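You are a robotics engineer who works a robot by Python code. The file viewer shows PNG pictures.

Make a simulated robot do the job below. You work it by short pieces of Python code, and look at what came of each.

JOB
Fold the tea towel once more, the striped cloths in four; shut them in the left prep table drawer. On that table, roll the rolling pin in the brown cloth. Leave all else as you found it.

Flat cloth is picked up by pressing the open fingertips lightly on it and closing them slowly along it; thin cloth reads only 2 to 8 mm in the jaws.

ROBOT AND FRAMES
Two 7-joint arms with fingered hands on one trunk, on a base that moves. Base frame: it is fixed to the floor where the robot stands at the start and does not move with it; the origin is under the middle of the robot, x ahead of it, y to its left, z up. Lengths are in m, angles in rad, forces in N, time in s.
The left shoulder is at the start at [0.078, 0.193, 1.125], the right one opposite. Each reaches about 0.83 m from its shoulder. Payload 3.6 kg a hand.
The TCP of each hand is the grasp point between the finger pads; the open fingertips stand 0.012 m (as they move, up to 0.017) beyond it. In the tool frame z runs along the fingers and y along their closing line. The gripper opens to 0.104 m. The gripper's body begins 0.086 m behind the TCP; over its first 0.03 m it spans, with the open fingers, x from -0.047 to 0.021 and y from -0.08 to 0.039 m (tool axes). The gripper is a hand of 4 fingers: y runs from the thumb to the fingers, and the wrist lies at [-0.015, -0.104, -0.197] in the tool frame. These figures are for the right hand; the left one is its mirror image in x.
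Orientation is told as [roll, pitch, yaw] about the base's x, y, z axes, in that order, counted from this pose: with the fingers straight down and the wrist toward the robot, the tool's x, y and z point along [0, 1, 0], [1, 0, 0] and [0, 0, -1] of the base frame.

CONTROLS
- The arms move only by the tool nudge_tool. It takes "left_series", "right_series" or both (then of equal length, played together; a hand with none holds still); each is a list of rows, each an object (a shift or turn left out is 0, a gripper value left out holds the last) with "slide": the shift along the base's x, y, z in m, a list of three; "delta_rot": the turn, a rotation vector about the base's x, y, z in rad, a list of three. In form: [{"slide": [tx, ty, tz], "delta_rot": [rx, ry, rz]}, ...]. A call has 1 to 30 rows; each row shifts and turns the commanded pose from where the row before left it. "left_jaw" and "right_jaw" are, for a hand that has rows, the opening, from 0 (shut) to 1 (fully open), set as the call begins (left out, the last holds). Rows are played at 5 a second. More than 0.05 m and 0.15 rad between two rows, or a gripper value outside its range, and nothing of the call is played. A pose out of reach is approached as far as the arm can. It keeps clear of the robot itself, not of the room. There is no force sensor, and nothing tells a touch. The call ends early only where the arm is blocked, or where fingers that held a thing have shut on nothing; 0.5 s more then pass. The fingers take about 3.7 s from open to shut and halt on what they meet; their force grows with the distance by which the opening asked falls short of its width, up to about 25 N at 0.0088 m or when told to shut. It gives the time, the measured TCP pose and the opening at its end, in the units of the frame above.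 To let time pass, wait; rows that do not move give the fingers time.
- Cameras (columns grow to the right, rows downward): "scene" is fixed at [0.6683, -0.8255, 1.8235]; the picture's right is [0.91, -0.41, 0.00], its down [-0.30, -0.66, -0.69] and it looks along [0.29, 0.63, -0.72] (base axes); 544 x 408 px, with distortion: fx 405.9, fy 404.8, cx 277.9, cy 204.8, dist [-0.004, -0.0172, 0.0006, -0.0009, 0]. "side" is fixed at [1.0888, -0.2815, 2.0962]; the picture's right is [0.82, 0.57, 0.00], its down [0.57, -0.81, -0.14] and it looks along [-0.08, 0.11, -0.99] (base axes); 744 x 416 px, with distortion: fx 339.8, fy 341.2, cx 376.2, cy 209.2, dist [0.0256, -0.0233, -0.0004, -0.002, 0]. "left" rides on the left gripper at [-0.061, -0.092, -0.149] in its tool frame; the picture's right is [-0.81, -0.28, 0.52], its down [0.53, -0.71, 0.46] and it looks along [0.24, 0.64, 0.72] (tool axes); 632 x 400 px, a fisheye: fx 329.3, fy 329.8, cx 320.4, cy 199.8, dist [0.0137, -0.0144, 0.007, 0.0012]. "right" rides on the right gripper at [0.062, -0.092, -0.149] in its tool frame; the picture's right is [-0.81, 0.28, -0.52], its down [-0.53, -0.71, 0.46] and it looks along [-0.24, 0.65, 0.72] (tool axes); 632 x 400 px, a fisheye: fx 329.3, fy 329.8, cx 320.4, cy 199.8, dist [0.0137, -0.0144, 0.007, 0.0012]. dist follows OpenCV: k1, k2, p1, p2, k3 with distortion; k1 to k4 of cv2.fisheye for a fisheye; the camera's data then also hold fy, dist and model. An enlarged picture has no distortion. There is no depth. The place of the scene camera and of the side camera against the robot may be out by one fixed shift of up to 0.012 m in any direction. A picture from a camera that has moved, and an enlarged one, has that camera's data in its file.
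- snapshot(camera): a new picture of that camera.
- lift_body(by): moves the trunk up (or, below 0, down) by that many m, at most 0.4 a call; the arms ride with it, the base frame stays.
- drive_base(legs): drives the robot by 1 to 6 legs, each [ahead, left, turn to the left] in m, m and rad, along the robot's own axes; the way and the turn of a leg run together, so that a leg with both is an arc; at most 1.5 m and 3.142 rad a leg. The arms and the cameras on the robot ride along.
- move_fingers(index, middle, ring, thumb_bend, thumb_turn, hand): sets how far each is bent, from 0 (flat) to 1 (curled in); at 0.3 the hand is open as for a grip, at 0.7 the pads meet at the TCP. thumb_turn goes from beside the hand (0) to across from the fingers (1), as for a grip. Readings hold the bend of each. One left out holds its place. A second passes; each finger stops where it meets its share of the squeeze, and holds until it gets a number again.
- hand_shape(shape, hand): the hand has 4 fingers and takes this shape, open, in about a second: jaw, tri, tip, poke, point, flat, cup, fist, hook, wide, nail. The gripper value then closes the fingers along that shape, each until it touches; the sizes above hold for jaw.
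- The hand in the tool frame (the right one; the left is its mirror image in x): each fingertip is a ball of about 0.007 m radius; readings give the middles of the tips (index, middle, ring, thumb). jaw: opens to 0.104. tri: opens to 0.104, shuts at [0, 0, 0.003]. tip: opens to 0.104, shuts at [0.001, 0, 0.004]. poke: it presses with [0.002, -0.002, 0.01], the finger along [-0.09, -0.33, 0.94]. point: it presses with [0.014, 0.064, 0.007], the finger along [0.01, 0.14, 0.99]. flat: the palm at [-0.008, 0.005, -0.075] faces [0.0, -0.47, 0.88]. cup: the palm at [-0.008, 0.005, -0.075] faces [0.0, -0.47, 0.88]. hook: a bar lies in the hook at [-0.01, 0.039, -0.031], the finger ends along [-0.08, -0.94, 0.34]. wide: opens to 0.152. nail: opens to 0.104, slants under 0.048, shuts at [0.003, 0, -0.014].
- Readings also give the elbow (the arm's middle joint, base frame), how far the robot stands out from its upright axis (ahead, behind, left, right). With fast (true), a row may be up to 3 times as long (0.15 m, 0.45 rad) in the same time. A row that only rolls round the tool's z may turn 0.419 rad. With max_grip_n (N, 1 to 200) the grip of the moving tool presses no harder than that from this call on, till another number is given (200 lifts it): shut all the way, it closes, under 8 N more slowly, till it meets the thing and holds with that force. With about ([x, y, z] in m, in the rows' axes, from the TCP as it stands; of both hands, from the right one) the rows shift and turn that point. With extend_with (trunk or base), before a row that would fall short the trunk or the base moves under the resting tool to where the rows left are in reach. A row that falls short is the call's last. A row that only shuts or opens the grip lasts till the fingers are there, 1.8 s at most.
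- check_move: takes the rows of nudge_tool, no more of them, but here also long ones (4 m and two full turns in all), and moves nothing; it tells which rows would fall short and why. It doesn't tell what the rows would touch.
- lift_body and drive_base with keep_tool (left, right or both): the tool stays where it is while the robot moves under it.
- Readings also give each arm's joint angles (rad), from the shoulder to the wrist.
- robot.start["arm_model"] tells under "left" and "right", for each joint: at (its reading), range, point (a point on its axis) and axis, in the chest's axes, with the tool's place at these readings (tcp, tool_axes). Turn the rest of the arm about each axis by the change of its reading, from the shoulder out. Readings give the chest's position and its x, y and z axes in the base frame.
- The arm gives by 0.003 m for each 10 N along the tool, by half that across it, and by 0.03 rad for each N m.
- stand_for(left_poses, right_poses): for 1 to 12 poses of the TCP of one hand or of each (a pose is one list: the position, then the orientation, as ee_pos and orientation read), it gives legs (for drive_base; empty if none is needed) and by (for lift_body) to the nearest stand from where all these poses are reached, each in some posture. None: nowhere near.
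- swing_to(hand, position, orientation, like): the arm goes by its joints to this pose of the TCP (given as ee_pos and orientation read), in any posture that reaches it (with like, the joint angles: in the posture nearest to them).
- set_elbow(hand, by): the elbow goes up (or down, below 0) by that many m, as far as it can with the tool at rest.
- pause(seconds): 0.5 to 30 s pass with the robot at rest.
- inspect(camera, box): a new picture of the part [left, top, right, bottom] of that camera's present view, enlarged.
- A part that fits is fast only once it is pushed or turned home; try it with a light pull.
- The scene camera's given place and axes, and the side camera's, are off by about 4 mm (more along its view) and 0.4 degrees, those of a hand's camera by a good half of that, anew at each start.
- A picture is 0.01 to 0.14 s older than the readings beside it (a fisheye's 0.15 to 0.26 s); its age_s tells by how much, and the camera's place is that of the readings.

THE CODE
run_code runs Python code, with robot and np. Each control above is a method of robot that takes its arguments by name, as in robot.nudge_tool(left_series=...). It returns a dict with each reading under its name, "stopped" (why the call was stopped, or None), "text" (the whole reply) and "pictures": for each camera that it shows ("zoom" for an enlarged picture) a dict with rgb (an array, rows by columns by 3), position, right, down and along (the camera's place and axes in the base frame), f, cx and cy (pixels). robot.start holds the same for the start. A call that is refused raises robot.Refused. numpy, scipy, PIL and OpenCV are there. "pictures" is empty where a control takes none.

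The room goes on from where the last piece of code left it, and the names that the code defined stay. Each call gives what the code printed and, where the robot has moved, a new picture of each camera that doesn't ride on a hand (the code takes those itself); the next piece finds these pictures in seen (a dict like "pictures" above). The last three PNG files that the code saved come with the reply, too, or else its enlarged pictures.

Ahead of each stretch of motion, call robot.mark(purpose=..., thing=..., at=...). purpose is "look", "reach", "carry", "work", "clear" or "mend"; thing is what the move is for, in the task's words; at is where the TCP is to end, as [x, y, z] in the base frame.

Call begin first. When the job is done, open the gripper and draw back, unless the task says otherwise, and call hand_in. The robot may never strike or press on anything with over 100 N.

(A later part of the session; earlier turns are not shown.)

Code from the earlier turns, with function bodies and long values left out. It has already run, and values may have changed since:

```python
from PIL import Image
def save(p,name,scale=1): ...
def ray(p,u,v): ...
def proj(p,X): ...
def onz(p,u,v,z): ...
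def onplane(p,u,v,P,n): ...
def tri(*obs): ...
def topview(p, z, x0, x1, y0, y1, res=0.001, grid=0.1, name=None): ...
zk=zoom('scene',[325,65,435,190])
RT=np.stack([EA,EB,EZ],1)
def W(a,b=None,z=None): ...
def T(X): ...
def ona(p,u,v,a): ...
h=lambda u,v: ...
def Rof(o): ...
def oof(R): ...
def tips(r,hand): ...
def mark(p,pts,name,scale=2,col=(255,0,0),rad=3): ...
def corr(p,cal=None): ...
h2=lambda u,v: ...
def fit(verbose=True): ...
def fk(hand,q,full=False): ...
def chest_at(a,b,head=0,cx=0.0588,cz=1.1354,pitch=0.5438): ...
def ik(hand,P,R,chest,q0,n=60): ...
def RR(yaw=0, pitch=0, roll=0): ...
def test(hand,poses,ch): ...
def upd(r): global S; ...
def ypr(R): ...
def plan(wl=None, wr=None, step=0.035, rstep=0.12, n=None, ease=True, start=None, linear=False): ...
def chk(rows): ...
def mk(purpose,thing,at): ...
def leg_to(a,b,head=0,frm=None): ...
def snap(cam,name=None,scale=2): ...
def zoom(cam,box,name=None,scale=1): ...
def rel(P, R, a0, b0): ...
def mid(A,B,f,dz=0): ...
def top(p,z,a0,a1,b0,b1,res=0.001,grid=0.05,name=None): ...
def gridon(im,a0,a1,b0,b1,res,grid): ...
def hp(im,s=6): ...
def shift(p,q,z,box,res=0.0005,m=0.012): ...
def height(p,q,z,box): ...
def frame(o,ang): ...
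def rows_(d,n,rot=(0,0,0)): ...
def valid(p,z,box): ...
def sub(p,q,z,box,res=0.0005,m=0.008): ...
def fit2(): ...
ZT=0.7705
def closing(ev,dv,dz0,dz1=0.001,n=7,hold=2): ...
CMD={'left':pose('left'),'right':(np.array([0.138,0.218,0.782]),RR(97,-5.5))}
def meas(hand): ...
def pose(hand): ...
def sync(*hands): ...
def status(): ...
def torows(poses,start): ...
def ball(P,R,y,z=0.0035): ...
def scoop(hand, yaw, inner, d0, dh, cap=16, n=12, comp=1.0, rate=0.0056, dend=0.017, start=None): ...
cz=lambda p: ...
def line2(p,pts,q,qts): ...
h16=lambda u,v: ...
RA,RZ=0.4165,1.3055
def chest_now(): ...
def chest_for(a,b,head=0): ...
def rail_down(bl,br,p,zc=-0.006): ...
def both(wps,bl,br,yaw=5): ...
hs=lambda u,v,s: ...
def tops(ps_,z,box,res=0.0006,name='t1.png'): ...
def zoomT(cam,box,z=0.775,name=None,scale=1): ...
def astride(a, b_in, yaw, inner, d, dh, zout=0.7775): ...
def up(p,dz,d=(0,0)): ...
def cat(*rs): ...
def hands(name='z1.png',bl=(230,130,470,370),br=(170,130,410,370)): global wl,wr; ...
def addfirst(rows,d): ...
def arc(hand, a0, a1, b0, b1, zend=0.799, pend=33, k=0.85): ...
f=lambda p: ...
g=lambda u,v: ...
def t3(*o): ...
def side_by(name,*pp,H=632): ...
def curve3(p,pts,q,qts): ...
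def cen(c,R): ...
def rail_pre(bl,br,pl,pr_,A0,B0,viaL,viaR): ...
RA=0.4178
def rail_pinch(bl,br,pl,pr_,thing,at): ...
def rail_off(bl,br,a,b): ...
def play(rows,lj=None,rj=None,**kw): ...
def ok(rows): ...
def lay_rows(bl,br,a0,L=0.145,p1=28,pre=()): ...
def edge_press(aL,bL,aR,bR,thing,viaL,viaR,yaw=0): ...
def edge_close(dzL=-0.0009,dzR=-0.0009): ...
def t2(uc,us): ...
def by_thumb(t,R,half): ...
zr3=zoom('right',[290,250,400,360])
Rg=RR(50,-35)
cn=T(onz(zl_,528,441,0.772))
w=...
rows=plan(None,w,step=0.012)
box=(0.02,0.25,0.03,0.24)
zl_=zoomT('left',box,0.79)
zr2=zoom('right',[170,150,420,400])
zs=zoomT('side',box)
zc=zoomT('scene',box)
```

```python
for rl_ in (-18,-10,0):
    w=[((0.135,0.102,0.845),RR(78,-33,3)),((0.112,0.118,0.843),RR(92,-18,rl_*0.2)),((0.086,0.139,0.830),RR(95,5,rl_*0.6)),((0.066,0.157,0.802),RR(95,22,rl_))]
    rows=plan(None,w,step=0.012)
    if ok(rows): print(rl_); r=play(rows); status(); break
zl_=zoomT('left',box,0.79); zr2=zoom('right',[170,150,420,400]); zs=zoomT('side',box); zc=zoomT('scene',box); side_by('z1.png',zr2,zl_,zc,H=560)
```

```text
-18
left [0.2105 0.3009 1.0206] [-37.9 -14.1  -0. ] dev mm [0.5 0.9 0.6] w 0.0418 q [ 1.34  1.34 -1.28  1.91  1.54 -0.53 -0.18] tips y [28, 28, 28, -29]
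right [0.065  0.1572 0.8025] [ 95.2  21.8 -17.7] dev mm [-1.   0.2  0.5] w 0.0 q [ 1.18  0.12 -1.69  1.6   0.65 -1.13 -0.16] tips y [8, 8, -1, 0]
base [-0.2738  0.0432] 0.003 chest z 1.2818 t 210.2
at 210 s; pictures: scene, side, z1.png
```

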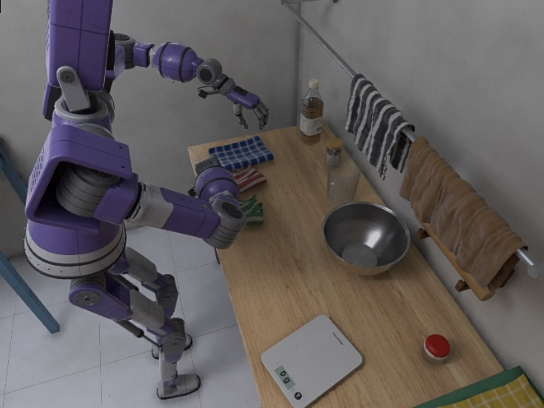

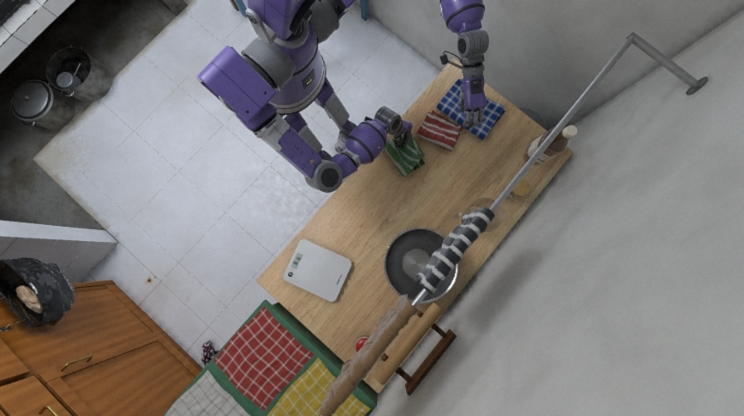

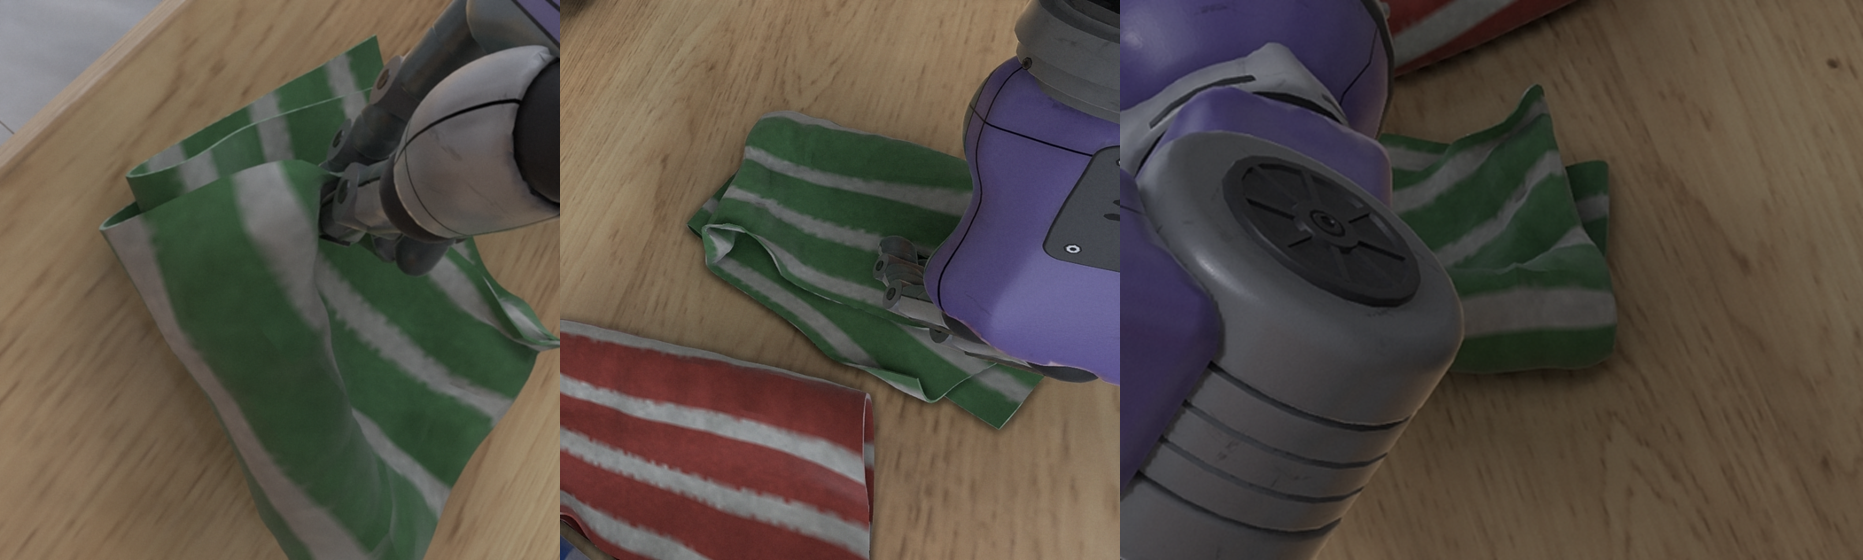

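```python
box=(0.0,0.22,0.03,0.26); zl_=zoomT('left',box,0.79); hr=snap('right'); zs=zoomT('side',box)
ims=[top(p,0.78,*box,0.0005,0.02) for p in (zs,zl_,hr)]; Image.fromarray(np.hstack(ims)).save('t1.png')
zr2=zoom('right',[200,160,480,400],'z1.png',1.3)
```

```text
at 210 s; pictures: t1.png, z1.png
```

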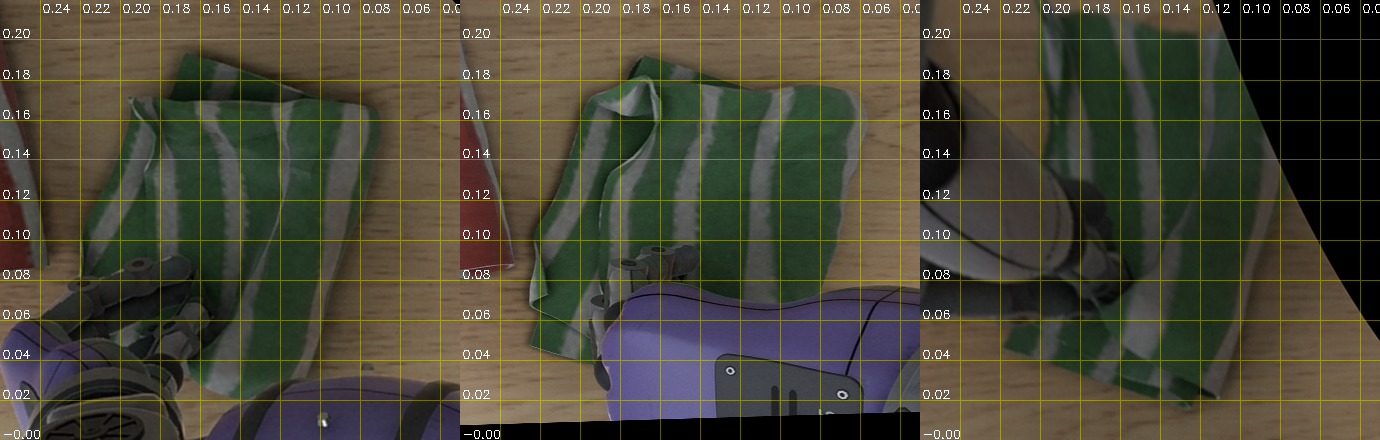

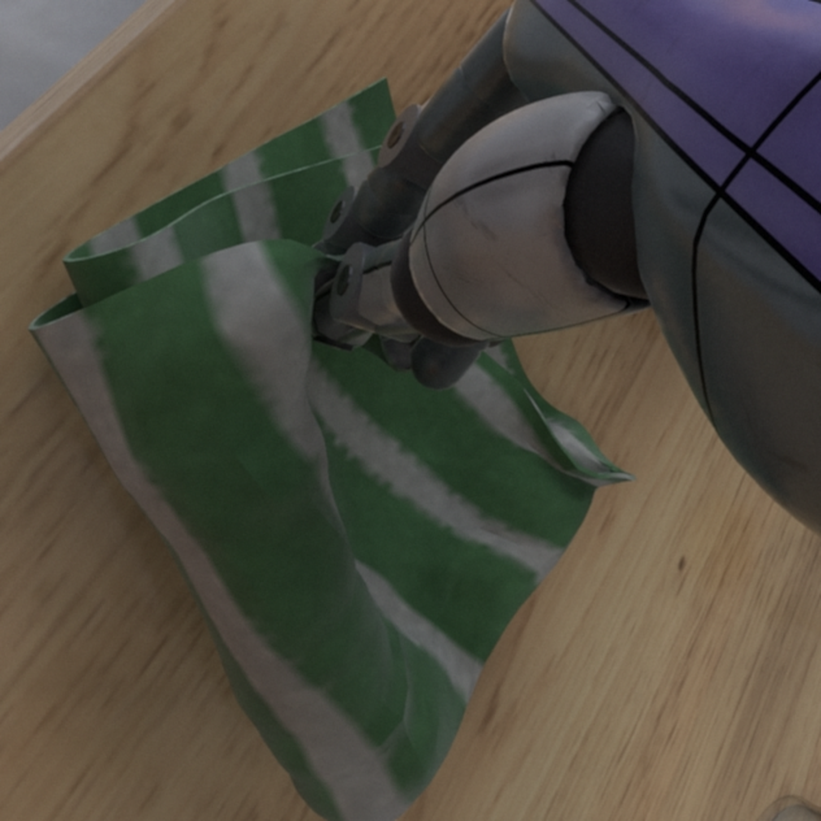

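```python
rows=plan(None,[((0.054,0.175,0.806),RR(88,24,-16)),((0.046,0.190,0.799),RR(82,26,-14))],n=6)
if ok(rows):
    r=play(rows)
    mk('clear','green striped cloth',(0.06,0.225,0.87))
    r=play({'right':rows_((0.001,0.002,0.002),2)+rows_((0.007,0.024,0.010),4)+rows_((0.004,0.004,0.06),3)},rj=0.3); status()
box=(0.0,0.22,0.03,0.26); zl_=zoomT('left',box,0.79); hr=snap('right'); zs=zoomT('side',box); zc=zoomT('scene',box)
ims=[top(p,0.78,*box,0.0005,0.02) for p in (zs,zl_,hr)]; Image.fromarray(np.hstack(ims)).save('t1.png'); side_by('z1.png',zl_,zc,H=560)
```

```text
left [0.2104 0.3009 1.0204] [-37.9 -14.1  -0. ] dev mm [0.4 0.9 0.4] w 0.0418 q [ 1.34  1.33 -1.28  1.91  1.54 -0.53 -0.18] tips y [28, 28, 28, -29]
right [0.0565 0.2199 0.8719] [ 82.2  26.1 -13.8] dev mm [-1.5 -0.1  0.9] w 0.0307 q [ 1.18 -0.15 -1.51  1.46  0.68 -1.46  0.01] tips y [23, 23, 23, -24]
base [-0.2738  0.0432] 0.003 chest z 1.2819 t 214.1
at 214 s; pictures: scene, side, t1.png, z1.png
```

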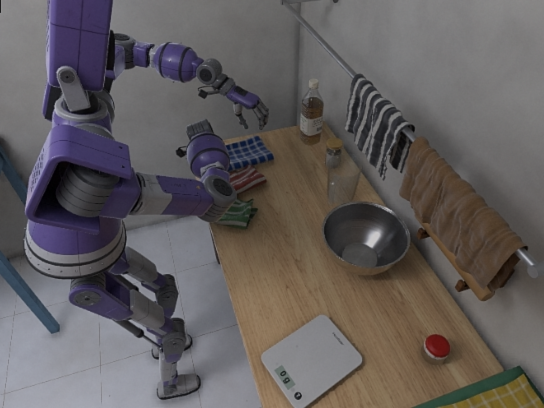

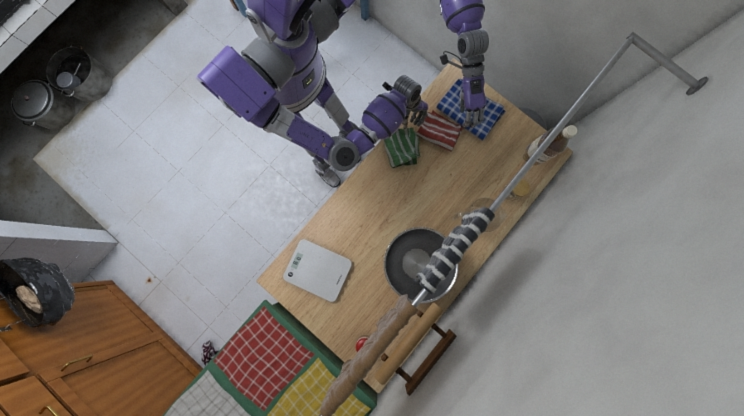

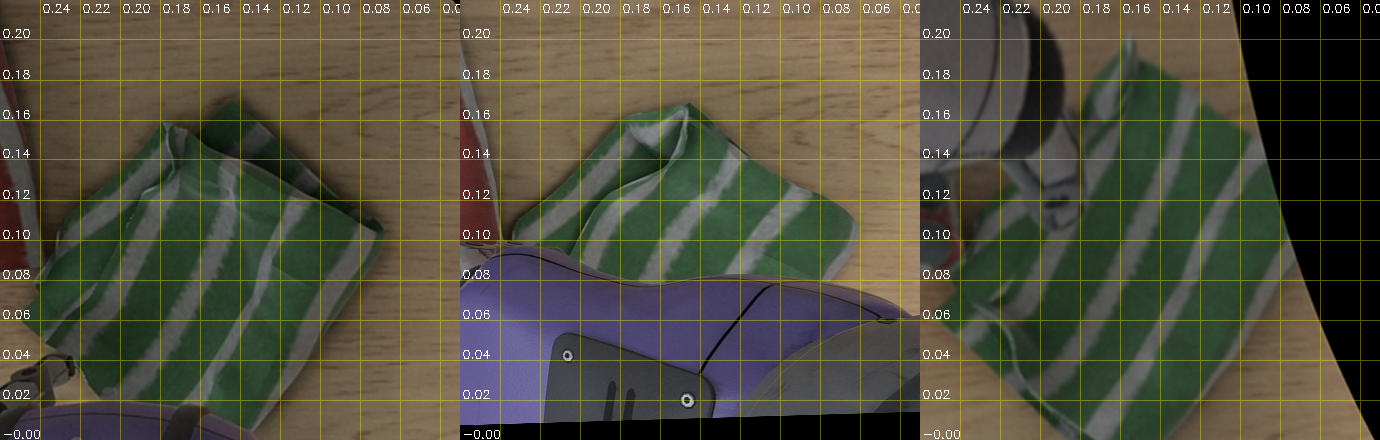

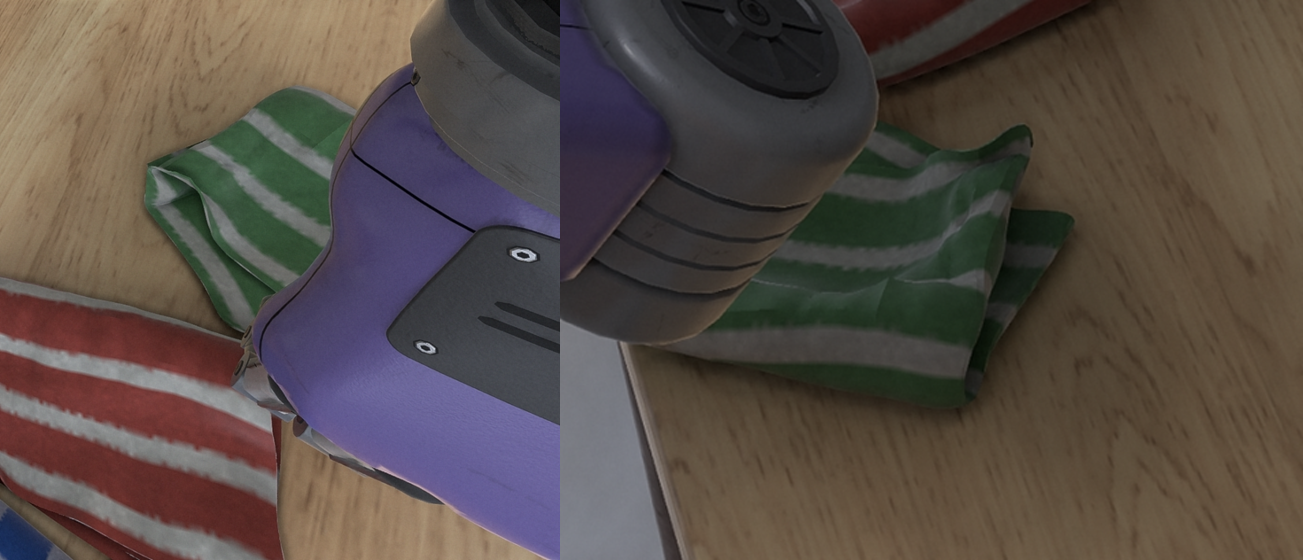

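```python
hl=snap('left'); hr=snap('right')
pts=W(np.array([[0.397,0.012,1.158],[0.437,0.012,1.17],[0.40,-0.207,1.152],[0.441,-0.216,1.174]]))
print(proj(hl,pts)); side_by('l.png',mark(hl,pts,None,1,(0,255,255)),hr,H=500)
```

```text
[[293.8197 -41.665 ]
 [272.1773 -35.8452]
 [373.398  -81.9979]
 [352.2851 -83.351 ]]
at 214 s; pictures: l.png
```

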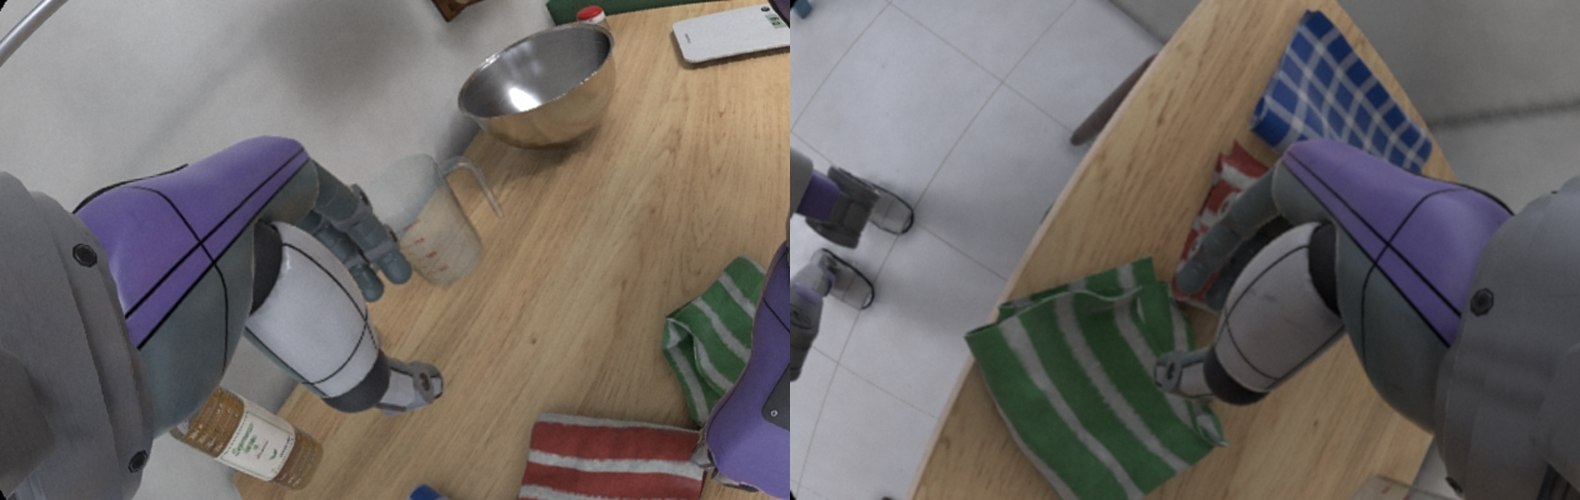

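```python
A0,B0=-0.21,-0.10
mk('reach','black striped cloth',(RA,-0.014,RZ))
Lp=rel((RA,-0.014,1.365),RR(-5,-12),A0,B0); Rp=rel((RA,-0.193,1.365),RR(5,-16),A0,B0)
rows=plan([((0.23,0.24,1.15),RR(-25,-15)),((Lp[0][0]-0.07,Lp[0][1]+0.02,1.32),RR(-10,-14)),Lp],[((0.13,0.10,1.06),RR(48,10,-4)),((Rp[0][0]-0.09,Rp[0][1]+0.01,1.31),RR(14,-12)),Rp])
if ok(rows): r=play(rows,lj=0.58,rj=0.58); status()
hl=snap('left'); hr=snap('right')
side_by('l.png',mark(hl,pts,None,1,(0,255,255)),mark(hr,pts,None,1,(0,255,255)),H=500)
box=(-0.03,0.22,0.03,0.42); zs=zoomT('side',box); zc=zoomT('scene',box); tops([zs,zc],0.78,box)
```

```text
left [0.3537 0.1315 1.3654] [ -4.8 -12.1   0. ] dev mm [0.  0.4 0.4] w 0.0583 q [ 2.15  0.38 -1.19  1.19  1.1  -1.48  0.66] tips y [37, 37, 39, -38]
right [ 0.3531 -0.0474  1.3657] [  5.4 -15.9   0.1] dev mm [-1.1  0.4  0.7] w 0.0601 q [ 1.95  0.34 -0.83  1.3   0.8  -1.62  0.57] tips y [37, 37, 37, -38]
base [-0.2738  0.0432] 0.003 chest z 1.2816 t 219.0
at 219 s; pictures: scene, side, l.png, t1.png
```

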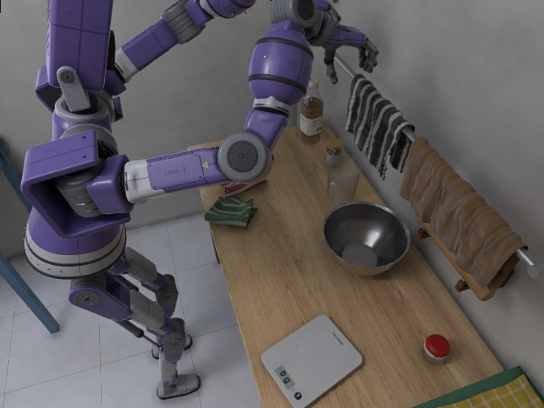

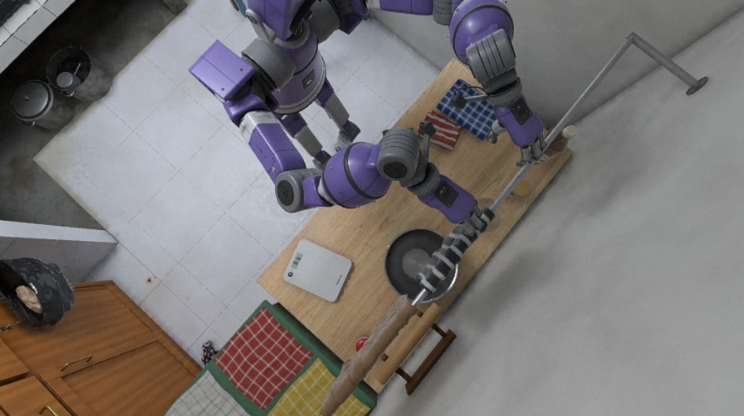

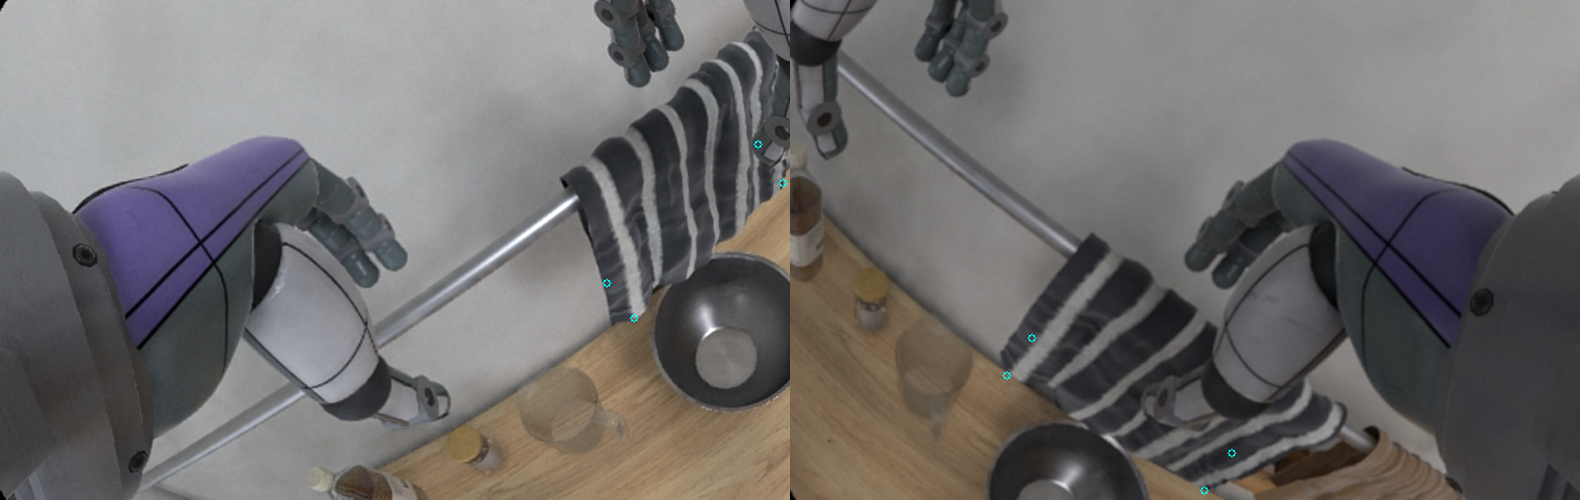

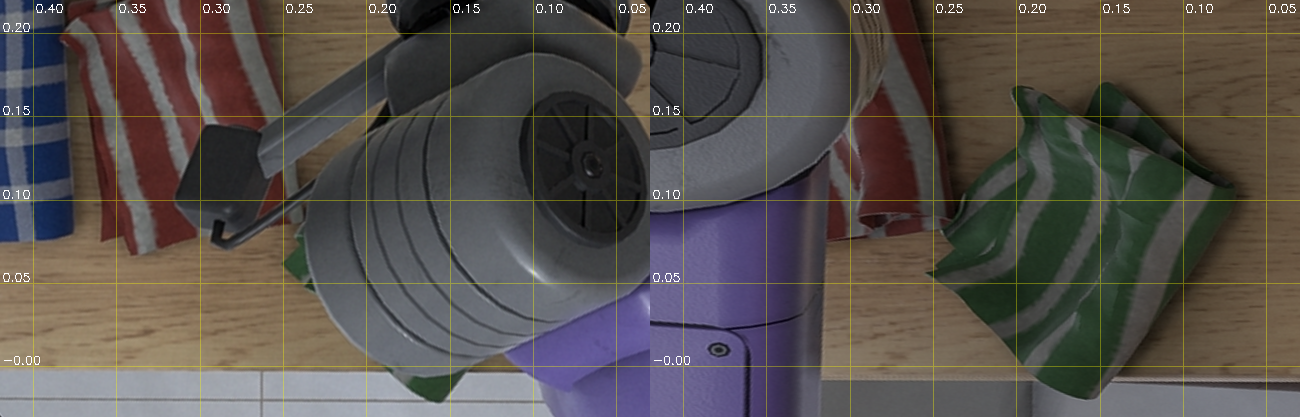

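```python
X,e=tri((hl,*hs(612,323,1.25)),(hr,*hs(211,365,1.25))); print('front L',T(X),e)
r=upd(robot.drive_base(legs=[leg_to(A0,B0)])); sync(); status()
hl=snap('left'); hr=snap('right'); pts=W(np.array([[RA,b,RZ] for b in (-0.25,-0.223,0.017,0.04)]))
side_by('l.png',mark(hl,pts,None,1,(0,255,255)),mark(hr,pts,None,1,(0,255,255)),H=500)
```

```text
front L [0.4298 0.023  1.1123] [0.0014, 0.0014]
left [ 0.4194 -0.016   1.3649] [ -4.9 -12.2   0.1] dev mm [0. 0. 0.] w 0.0583 q [ 2.15  0.38 -1.19  1.19  1.1  -1.48  0.66] tips y [37, 37, 39, -38]
right [ 0.4183 -0.1955  1.3647] [  5.3 -15.9   0.3] dev mm [0. 0. 0.] w 0.0601 q [ 1.95  0.34 -0.83  1.3   0.8  -1.62  0.58] tips y [37, 37, 37, -38]
base [-0.2129 -0.1036] 0.004 chest z 1.2816 t 220.7
at 221 s; pictures: scene, side, l.png
```

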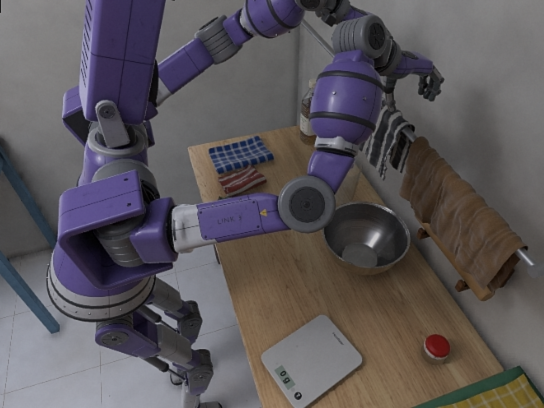

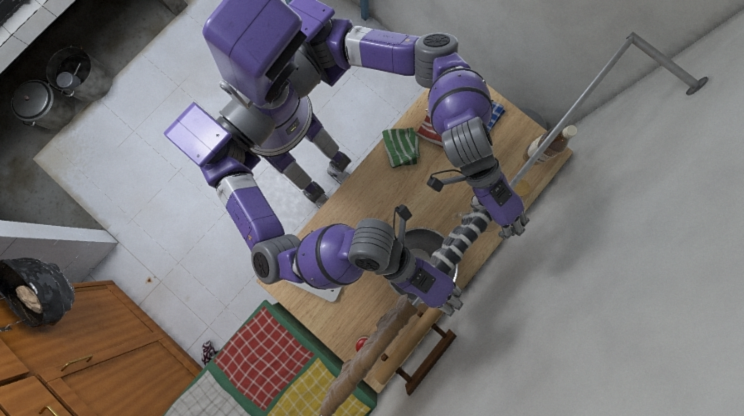

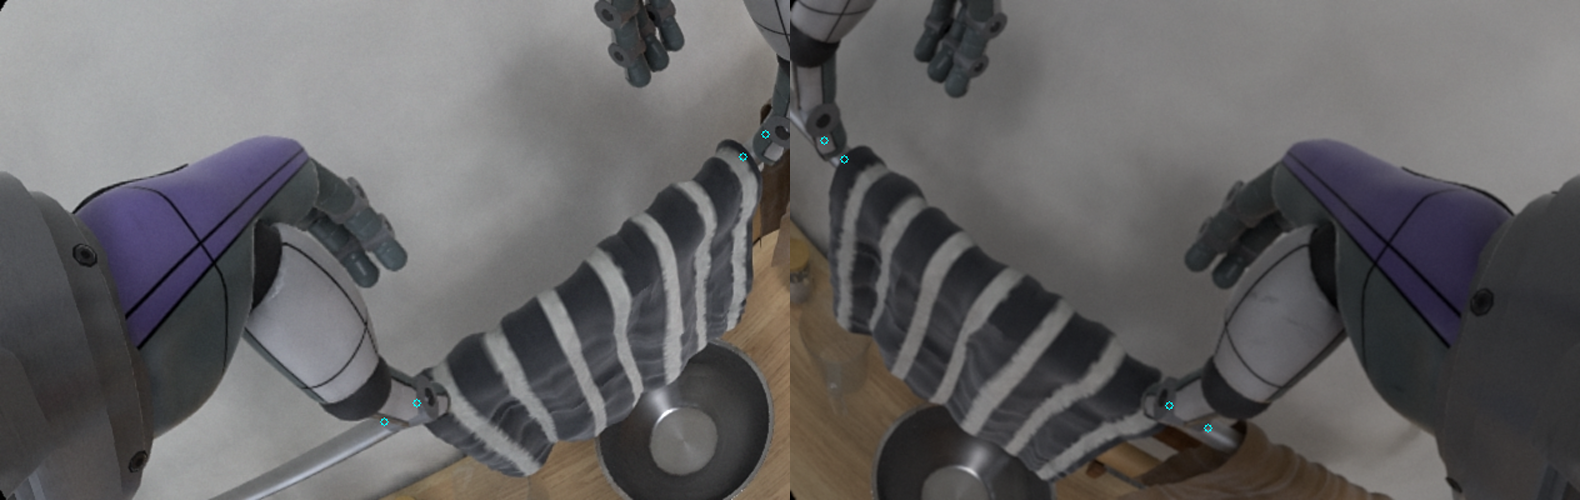

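```python
X,e=tri((corr(zk),*h2(313,420)),(hr,*hs(50,326,1.25))); print('front L',T(X),e)
r=rail_pinch(-0.014,-0.193,-4,-16,'black striped cloth',(0.18,-0.014,0.80))
a=zoom('left',[470,40,632,202]); c=zoom('right',[20,40,180,200]); side_by('z1.png',a,c,H=500)
```

```text
front L [ 0.3905 -0.0056  1.1726] [0.0023, 0.0023]
left [ 0.4164 -0.0106  1.3034] [-4.9 -4.1  0.1] dev mm [-1.4  3.4  0.4] w 0.0583 q [ 2.07  0.38 -1.2   1.18  1.13 -1.52  0.65] tips y [37, 37, 39, -38]
right [ 0.416  -0.19    1.3034] [  5.  -15.7  -0.2] dev mm [-1.8  3.   0.4] w 0.0601 q [ 1.8   0.39 -0.85  1.46  0.74 -1.59  0.65] tips y [37, 37, 37, -38]
base [-0.2131 -0.1032] 0.004 chest z 1.2816 t 222.7
left [ 0.4194 -0.0106  1.3043] [-4.9 -4.3 -0. ] dev mm [1.6 3.4 1.3] w 0.0071 q [ 2.07  0.38 -1.2   1.17  1.13 -1.51  0.65] tips y [15, 14, 13, -16]
right [ 0.4189 -0.1899  1.305 ] [  5.2 -16.4  -0.4] dev mm [1.1 3.1 2. ] w 0.0059 q [ 1.8   0.39 -0.85  1.47  0.74 -1.58  0.65] tips y [13, 13, 11, -17]
base [-0.213  -0.1032] 0.004 chest z 1.2816 t 225.2
left [ 0.4183 -0.0107  1.3439] [-4.9 -4.1 -0. ] dev mm [-1.5  3.3  0.9] w 0.0065 q [ 2.14  0.31 -1.17  1.03  1.15 -1.55  0.57] tips y [8, 9, 2, -7]
right [ 0.4179 -0.1898  1.344 ] [  5.  -16.1  -0.1] dev mm [-1.9  3.2  1. ] w 0.0006 q [ 1.89  0.35 -0.83  1.36  0.76 -1.61  0.6 ] tips y [7, 6, 7, -8]
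base [-0.2131 -0.1032] 0.004 chest z 1.2816 t 229.1
at 229 s; pictures: scene, side, z1.png
```

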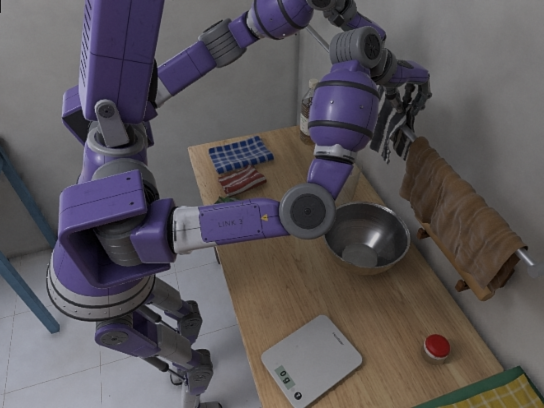

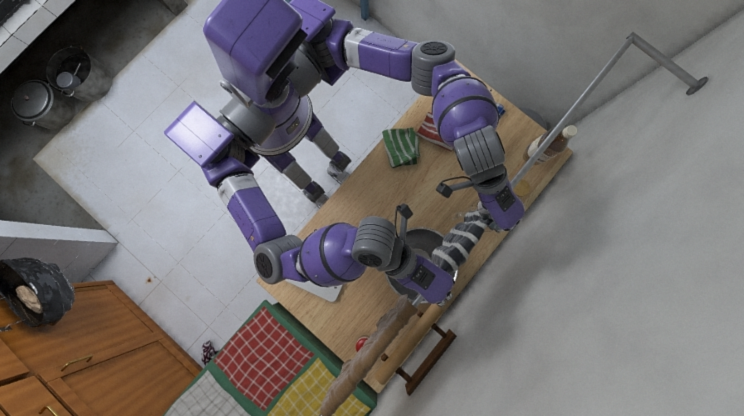

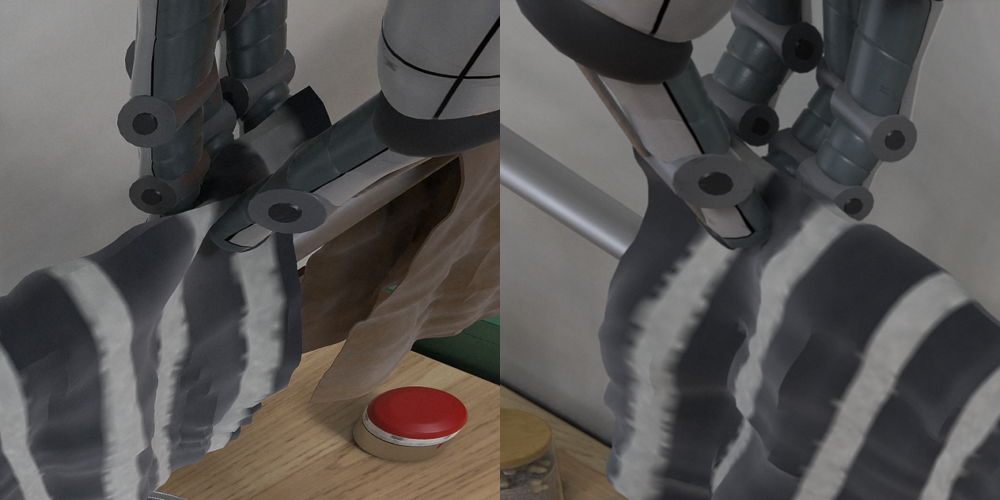

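```python
sync()
r=rail_off(-0.010,-0.191,-0.30,-0.10)
rr_=robot.snapshot(camera='left'); print('readings in snapshot','left_ee_pos' in rr_)
if 'left_ee_pos' in rr_: upd(rr_); sync(); status()
bl,br=-0.012,-0.193
rows=lay_rows(bl,br,0.022,p1=21,pre=[(0.135,1.27,2)])
mk('carry','black striped cloth',(0.182,bl,ZT+0.028))
if ok(rows): r=play(rows); status()
hl=snap('left'); hr=snap('right'); side_by('l.png',hl,hr,H=400)
box=(0.0,0.24,-0.27,0.06); tops([zoomT('side',box),hl,hr],0.775,box)
```

```text
left [ 0.1757 -0.0096  1.389 ] [-5.2 -7.9 -0.2] dev mm [0. 0. 0.] w 0.0 q [ 2.29  0.59 -1.14  1.73  1.36 -1.78  1.  ] tips y [5, 8, -3, -2]
right [ 0.1746 -0.1896  1.3891] [ 4.7 -7.9 -0.1] dev mm [0. 0. 0.] w 0.0 q [ 2.3   0.6  -1.16  1.73  1.37 -1.78  1.  ] tips y [4, 8, 0, -7]
base [-0.3    -0.0964] 0.005 chest z 1.2814 t 234.4
readings in snapshot False
left [ 0.1801 -0.0123  0.7997] [-4.8 20.9  0.1] dev mm [-1.9 -0.3  1.2] w 0.0 q [ 1.36  0.48 -1.68  1.39  0.92 -1.03  1.04] tips y [5, 8, -3, -2]
right [ 0.1806 -0.1924  0.7993] [ 4.9 20.9  0. ] dev mm [-1.4  0.6  0.8] w 0.0 q [ 1.36  0.5  -1.67  1.4   0.93 -1.02  1.02] tips y [4, 6, 0, -7]
base [-0.3002 -0.0964] 0.005 chest z 1.281 t 241.7
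at 242 s; pictures: scene, side, l.png, t1.png
```

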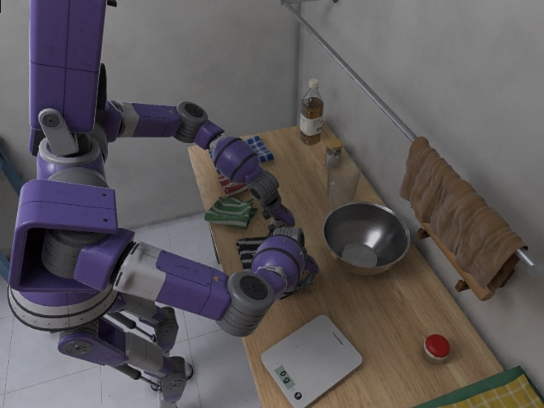

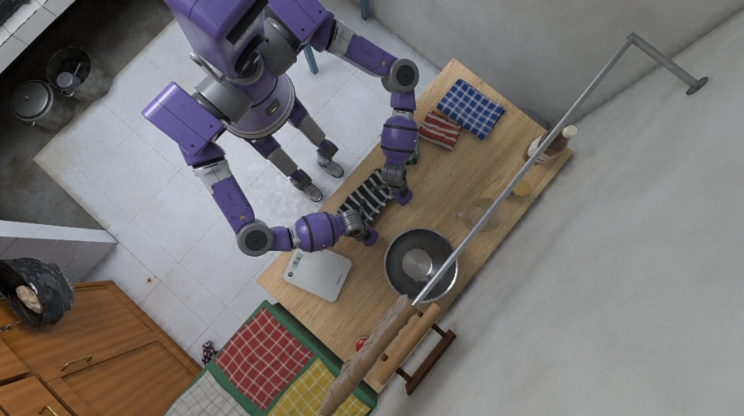

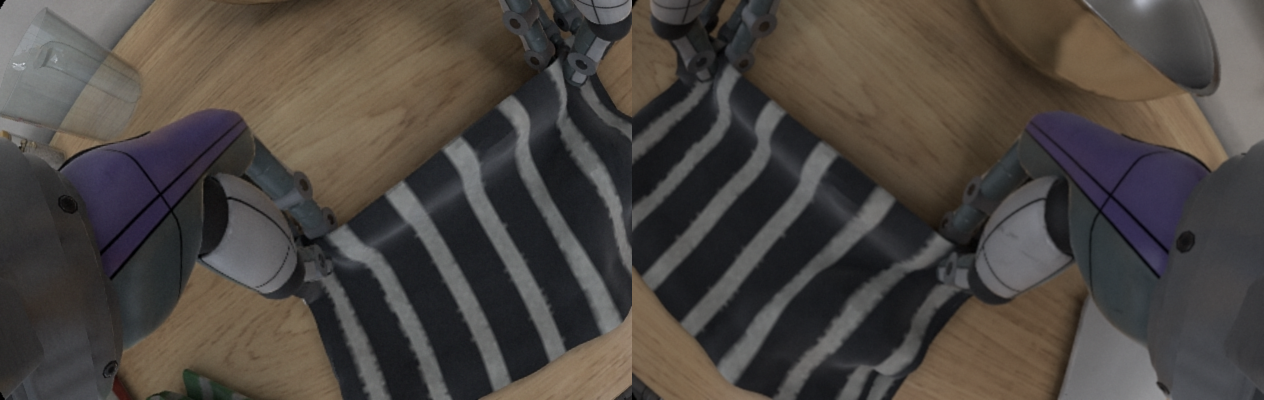

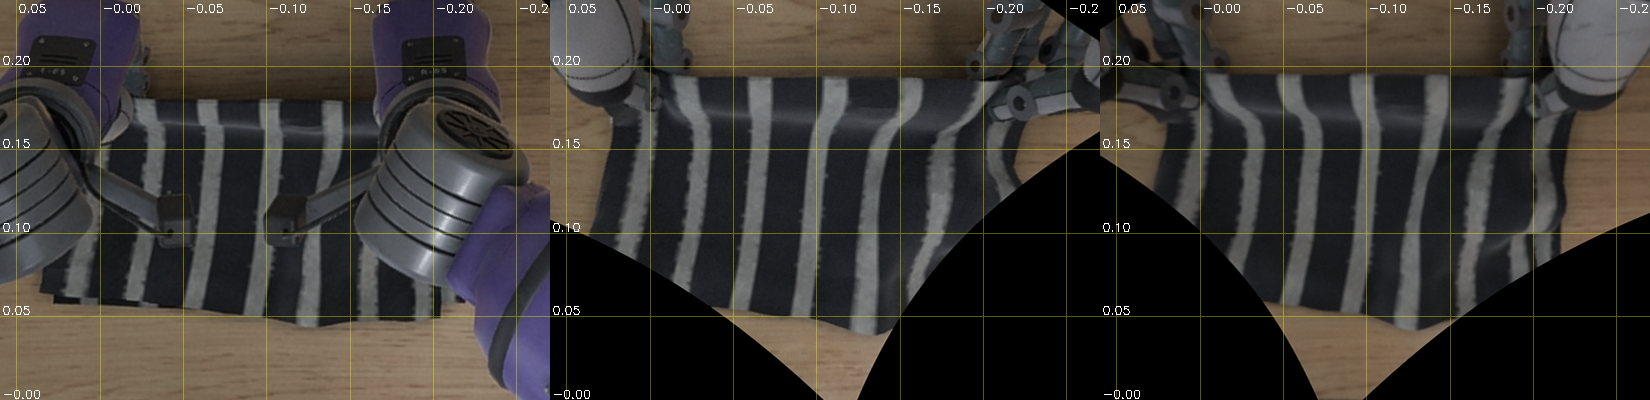

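```python
mk('clear','black striped cloth',(0.2,bl,0.84))
rl=rows_((0.002,0,0.002),2)+rows_((0.016,0,0.009),3)+rows_((-0.002,0,0.03),2)
r=play({'left':rl,'right':rl},lj=0.3,rj=0.3); status()
hl=snap('left'); hr=snap('right')
box=(0.01,0.23,-0.26,0.06); v=[zoomT('side',box),zoomT('scene',box),hl,hr]
ims=[top(p,0.775,*box,0.0005,0.02) for p in v]; Image.fromarray(np.vstack([np.hstack(ims[:2]),np.hstack(ims[2:])])).save('t1.png')
```

```text
left [ 0.1963 -0.0119  0.8401] [-4.8 20.8  0.2] dev mm [-1.7  0.1  0.6] w 0.0298 q [ 1.42  0.5  -1.64  1.42  0.98 -1.1   1.  ] tips y [22, 23, 23, -24]
right [ 0.1963 -0.1929  0.84  ] [ 5.  20.8 -0.1] dev mm [-1.7  0.1  0.5] w 0.0295 q [ 1.44  0.52 -1.65  1.43  1.   -1.09  0.99] tips y [23, 22, 24, -25]
base [-0.3002 -0.0964] 0.005 chest z 1.2811 t 243.5
at 244 s; pictures: scene, side, t1.png
```

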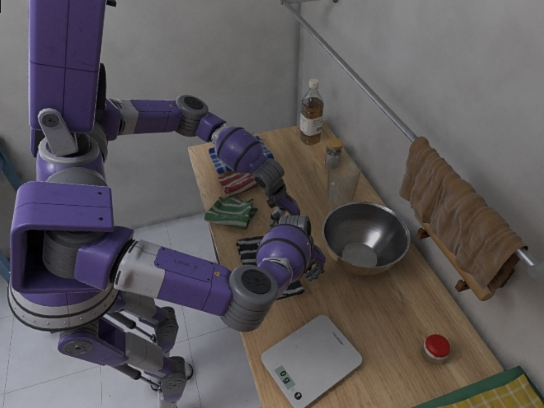

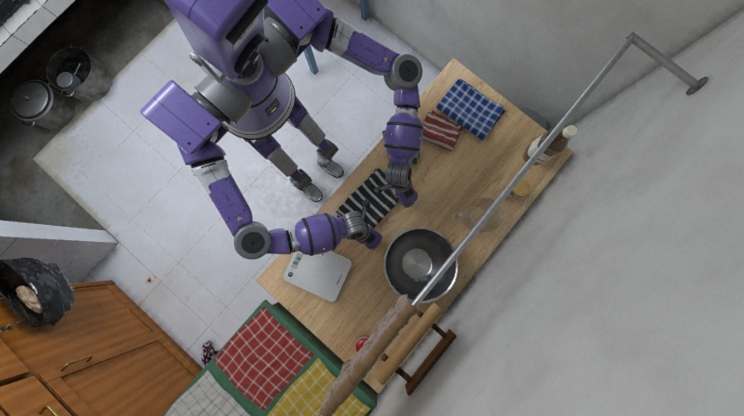

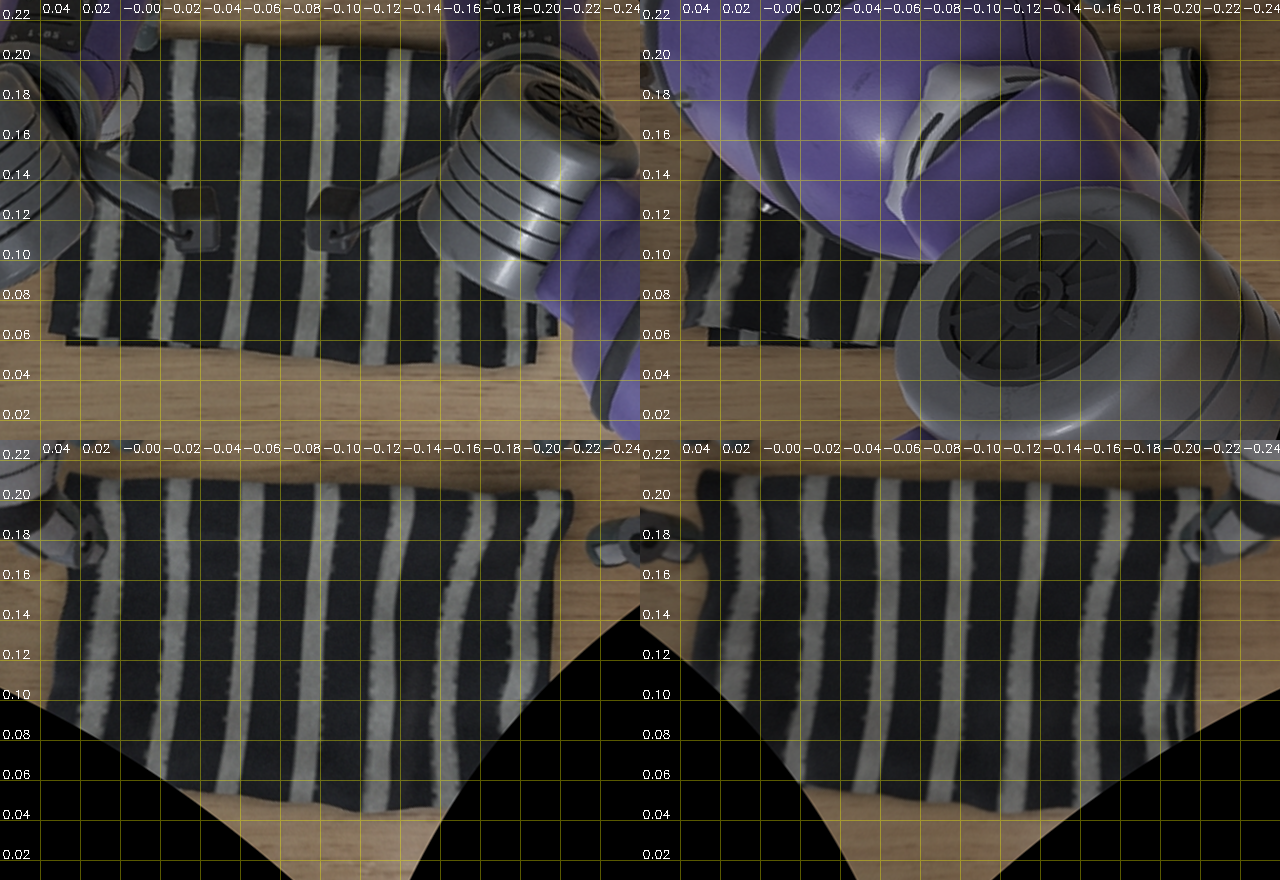

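```python
def edge_press(aL,bL,aR,bR,thing,viaL,viaR,yaw=0):
    gL=(np.array([aL,bL-0.0335,0.7802]),RR(-90+yaw,0.8)); gR=(np.array([aR,bR-0.0335,0.7805]),RR(90+yaw,-1.2))
    mk('reach',thing,gL[0])
    r1=plan([viaL,up(gL,0.045)],[viaR,up(gR,0.045)])
    r2=plan([gL],[gR],n=5,start={'left':up(gL,0.045),'right':up(gR,0.045)})
    rows=cat(r1,r2)
    if not ok(rows): return None
    r=play(rows,lj=0.5,rj=0.5,max_grip_n=200); status(); return r
sync()
r=edge_press(0.176,-0.173,0.083,-0.164,'black striped cloth',((0.19,-0.065,0.865),RR(-45,10)),((0.125,-0.205,0.865),RR(55,8)))
hands()
```

```text
left [ 0.1759 -0.2069  0.782 ] [-89.9   0.9   0.1] dev mm [-0.1 -0.4  1.8] w 0.0518 q [ 1.24  0.01 -1.51  0.75  1.7  -0.78 -1.09] tips y [32, 32, 32, -35]
right [ 0.0832 -0.1971  0.7827] [90.1 -1.1  0. ] dev mm [0.2 0.4 2.2] w 0.0496 q [ 1.27  0.76 -1.74  1.54  1.84 -0.57 -1.15] tips y [32, 33, 34, -34]
base [-0.3002 -0.0964] 0.005 chest z 1.282 t 248.4
at 248 s; pictures: scene, side, z1.png
```

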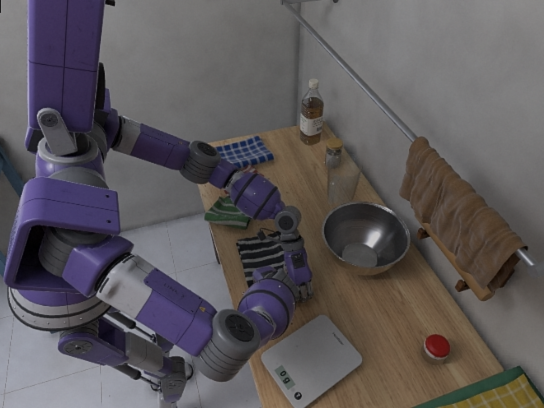

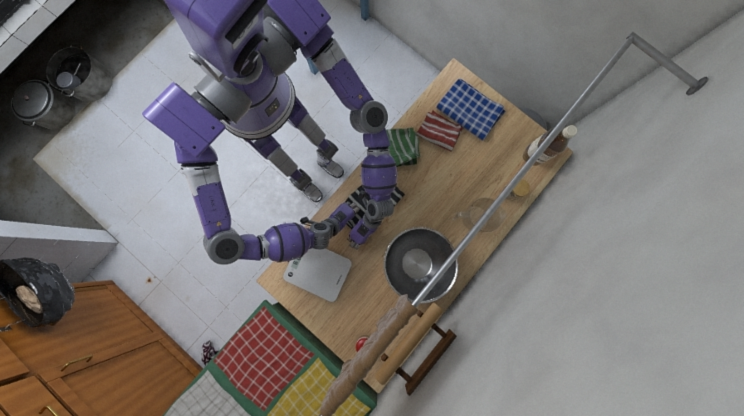

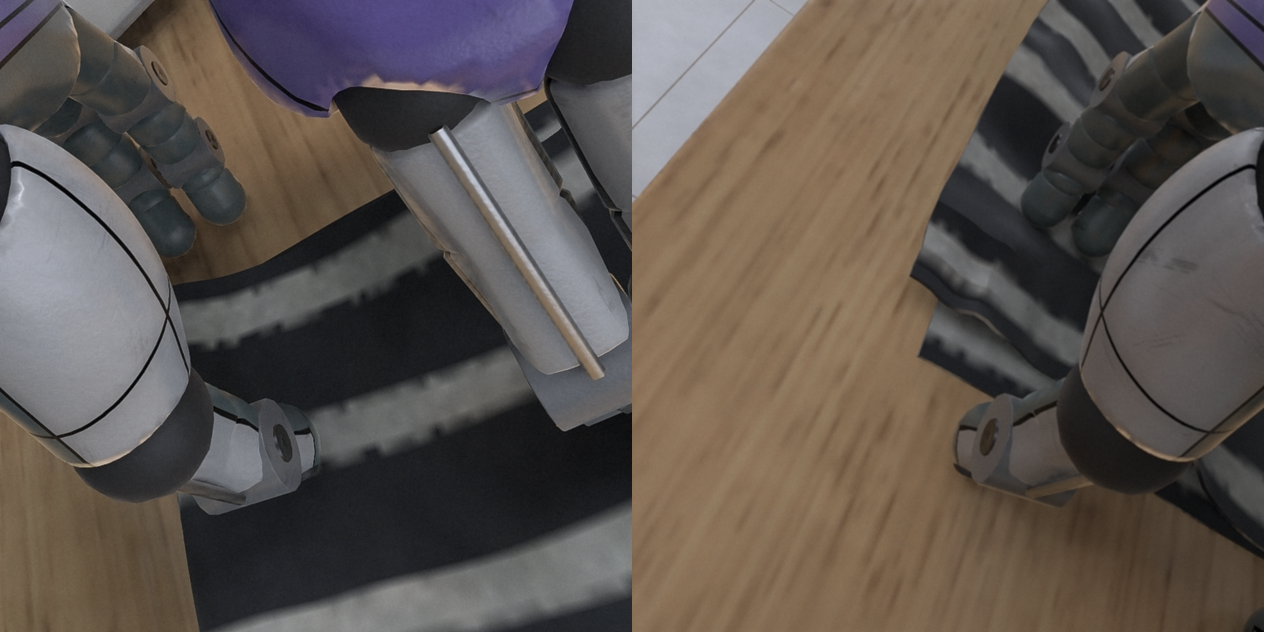

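```python
status()
print(CMD)
```

```text
left [ 0.1759 -0.2069  0.782 ] [-89.9   0.9   0.1] dev mm [-0.1 -0.4  1.8] w 0.0518 q [ 1.24  0.01 -1.51  0.75  1.7  -0.78 -1.09] tips y [32, 32, 32, -35]
right [ 0.0832 -0.1971  0.7827] [90.1 -1.1  0. ] dev mm [0.2 0.4 2.2] w 0.0496 q [ 1.27  0.76 -1.74  1.54  1.84 -0.57 -1.15] tips y [32, 33, 34, -34]
base [-0.3002 -0.0964] 0.005 chest z 1.282 t 248.4
{'left': (array([ 0.176 , -0.2065,  0.7802]), array([[ 0.9951, -0.0988,  0.0014],
       [-0.0988, -0.995 ,  0.0139],
       [ 0.    , -0.014 , -0.9999]])), 'right': (array([ 0.083 , -0.1975,  0.7805]), array([[-0.9951,  0.0988,  0.0021],
       [ 0.0988,  0.9949,  0.0208],
       [ 0.    ,  0.0209, -0.9998]]))}
at 248 s; pictures: none, as the robot has not moved
```

```python
pl,pr=None,None
r=hands('z1.png')
ps=snap('side','s1.png',2)
pc=snap('scene','s2.png',2)
```

```text
at 248 s; pictures: z1.png, s1.png, s2.png
```

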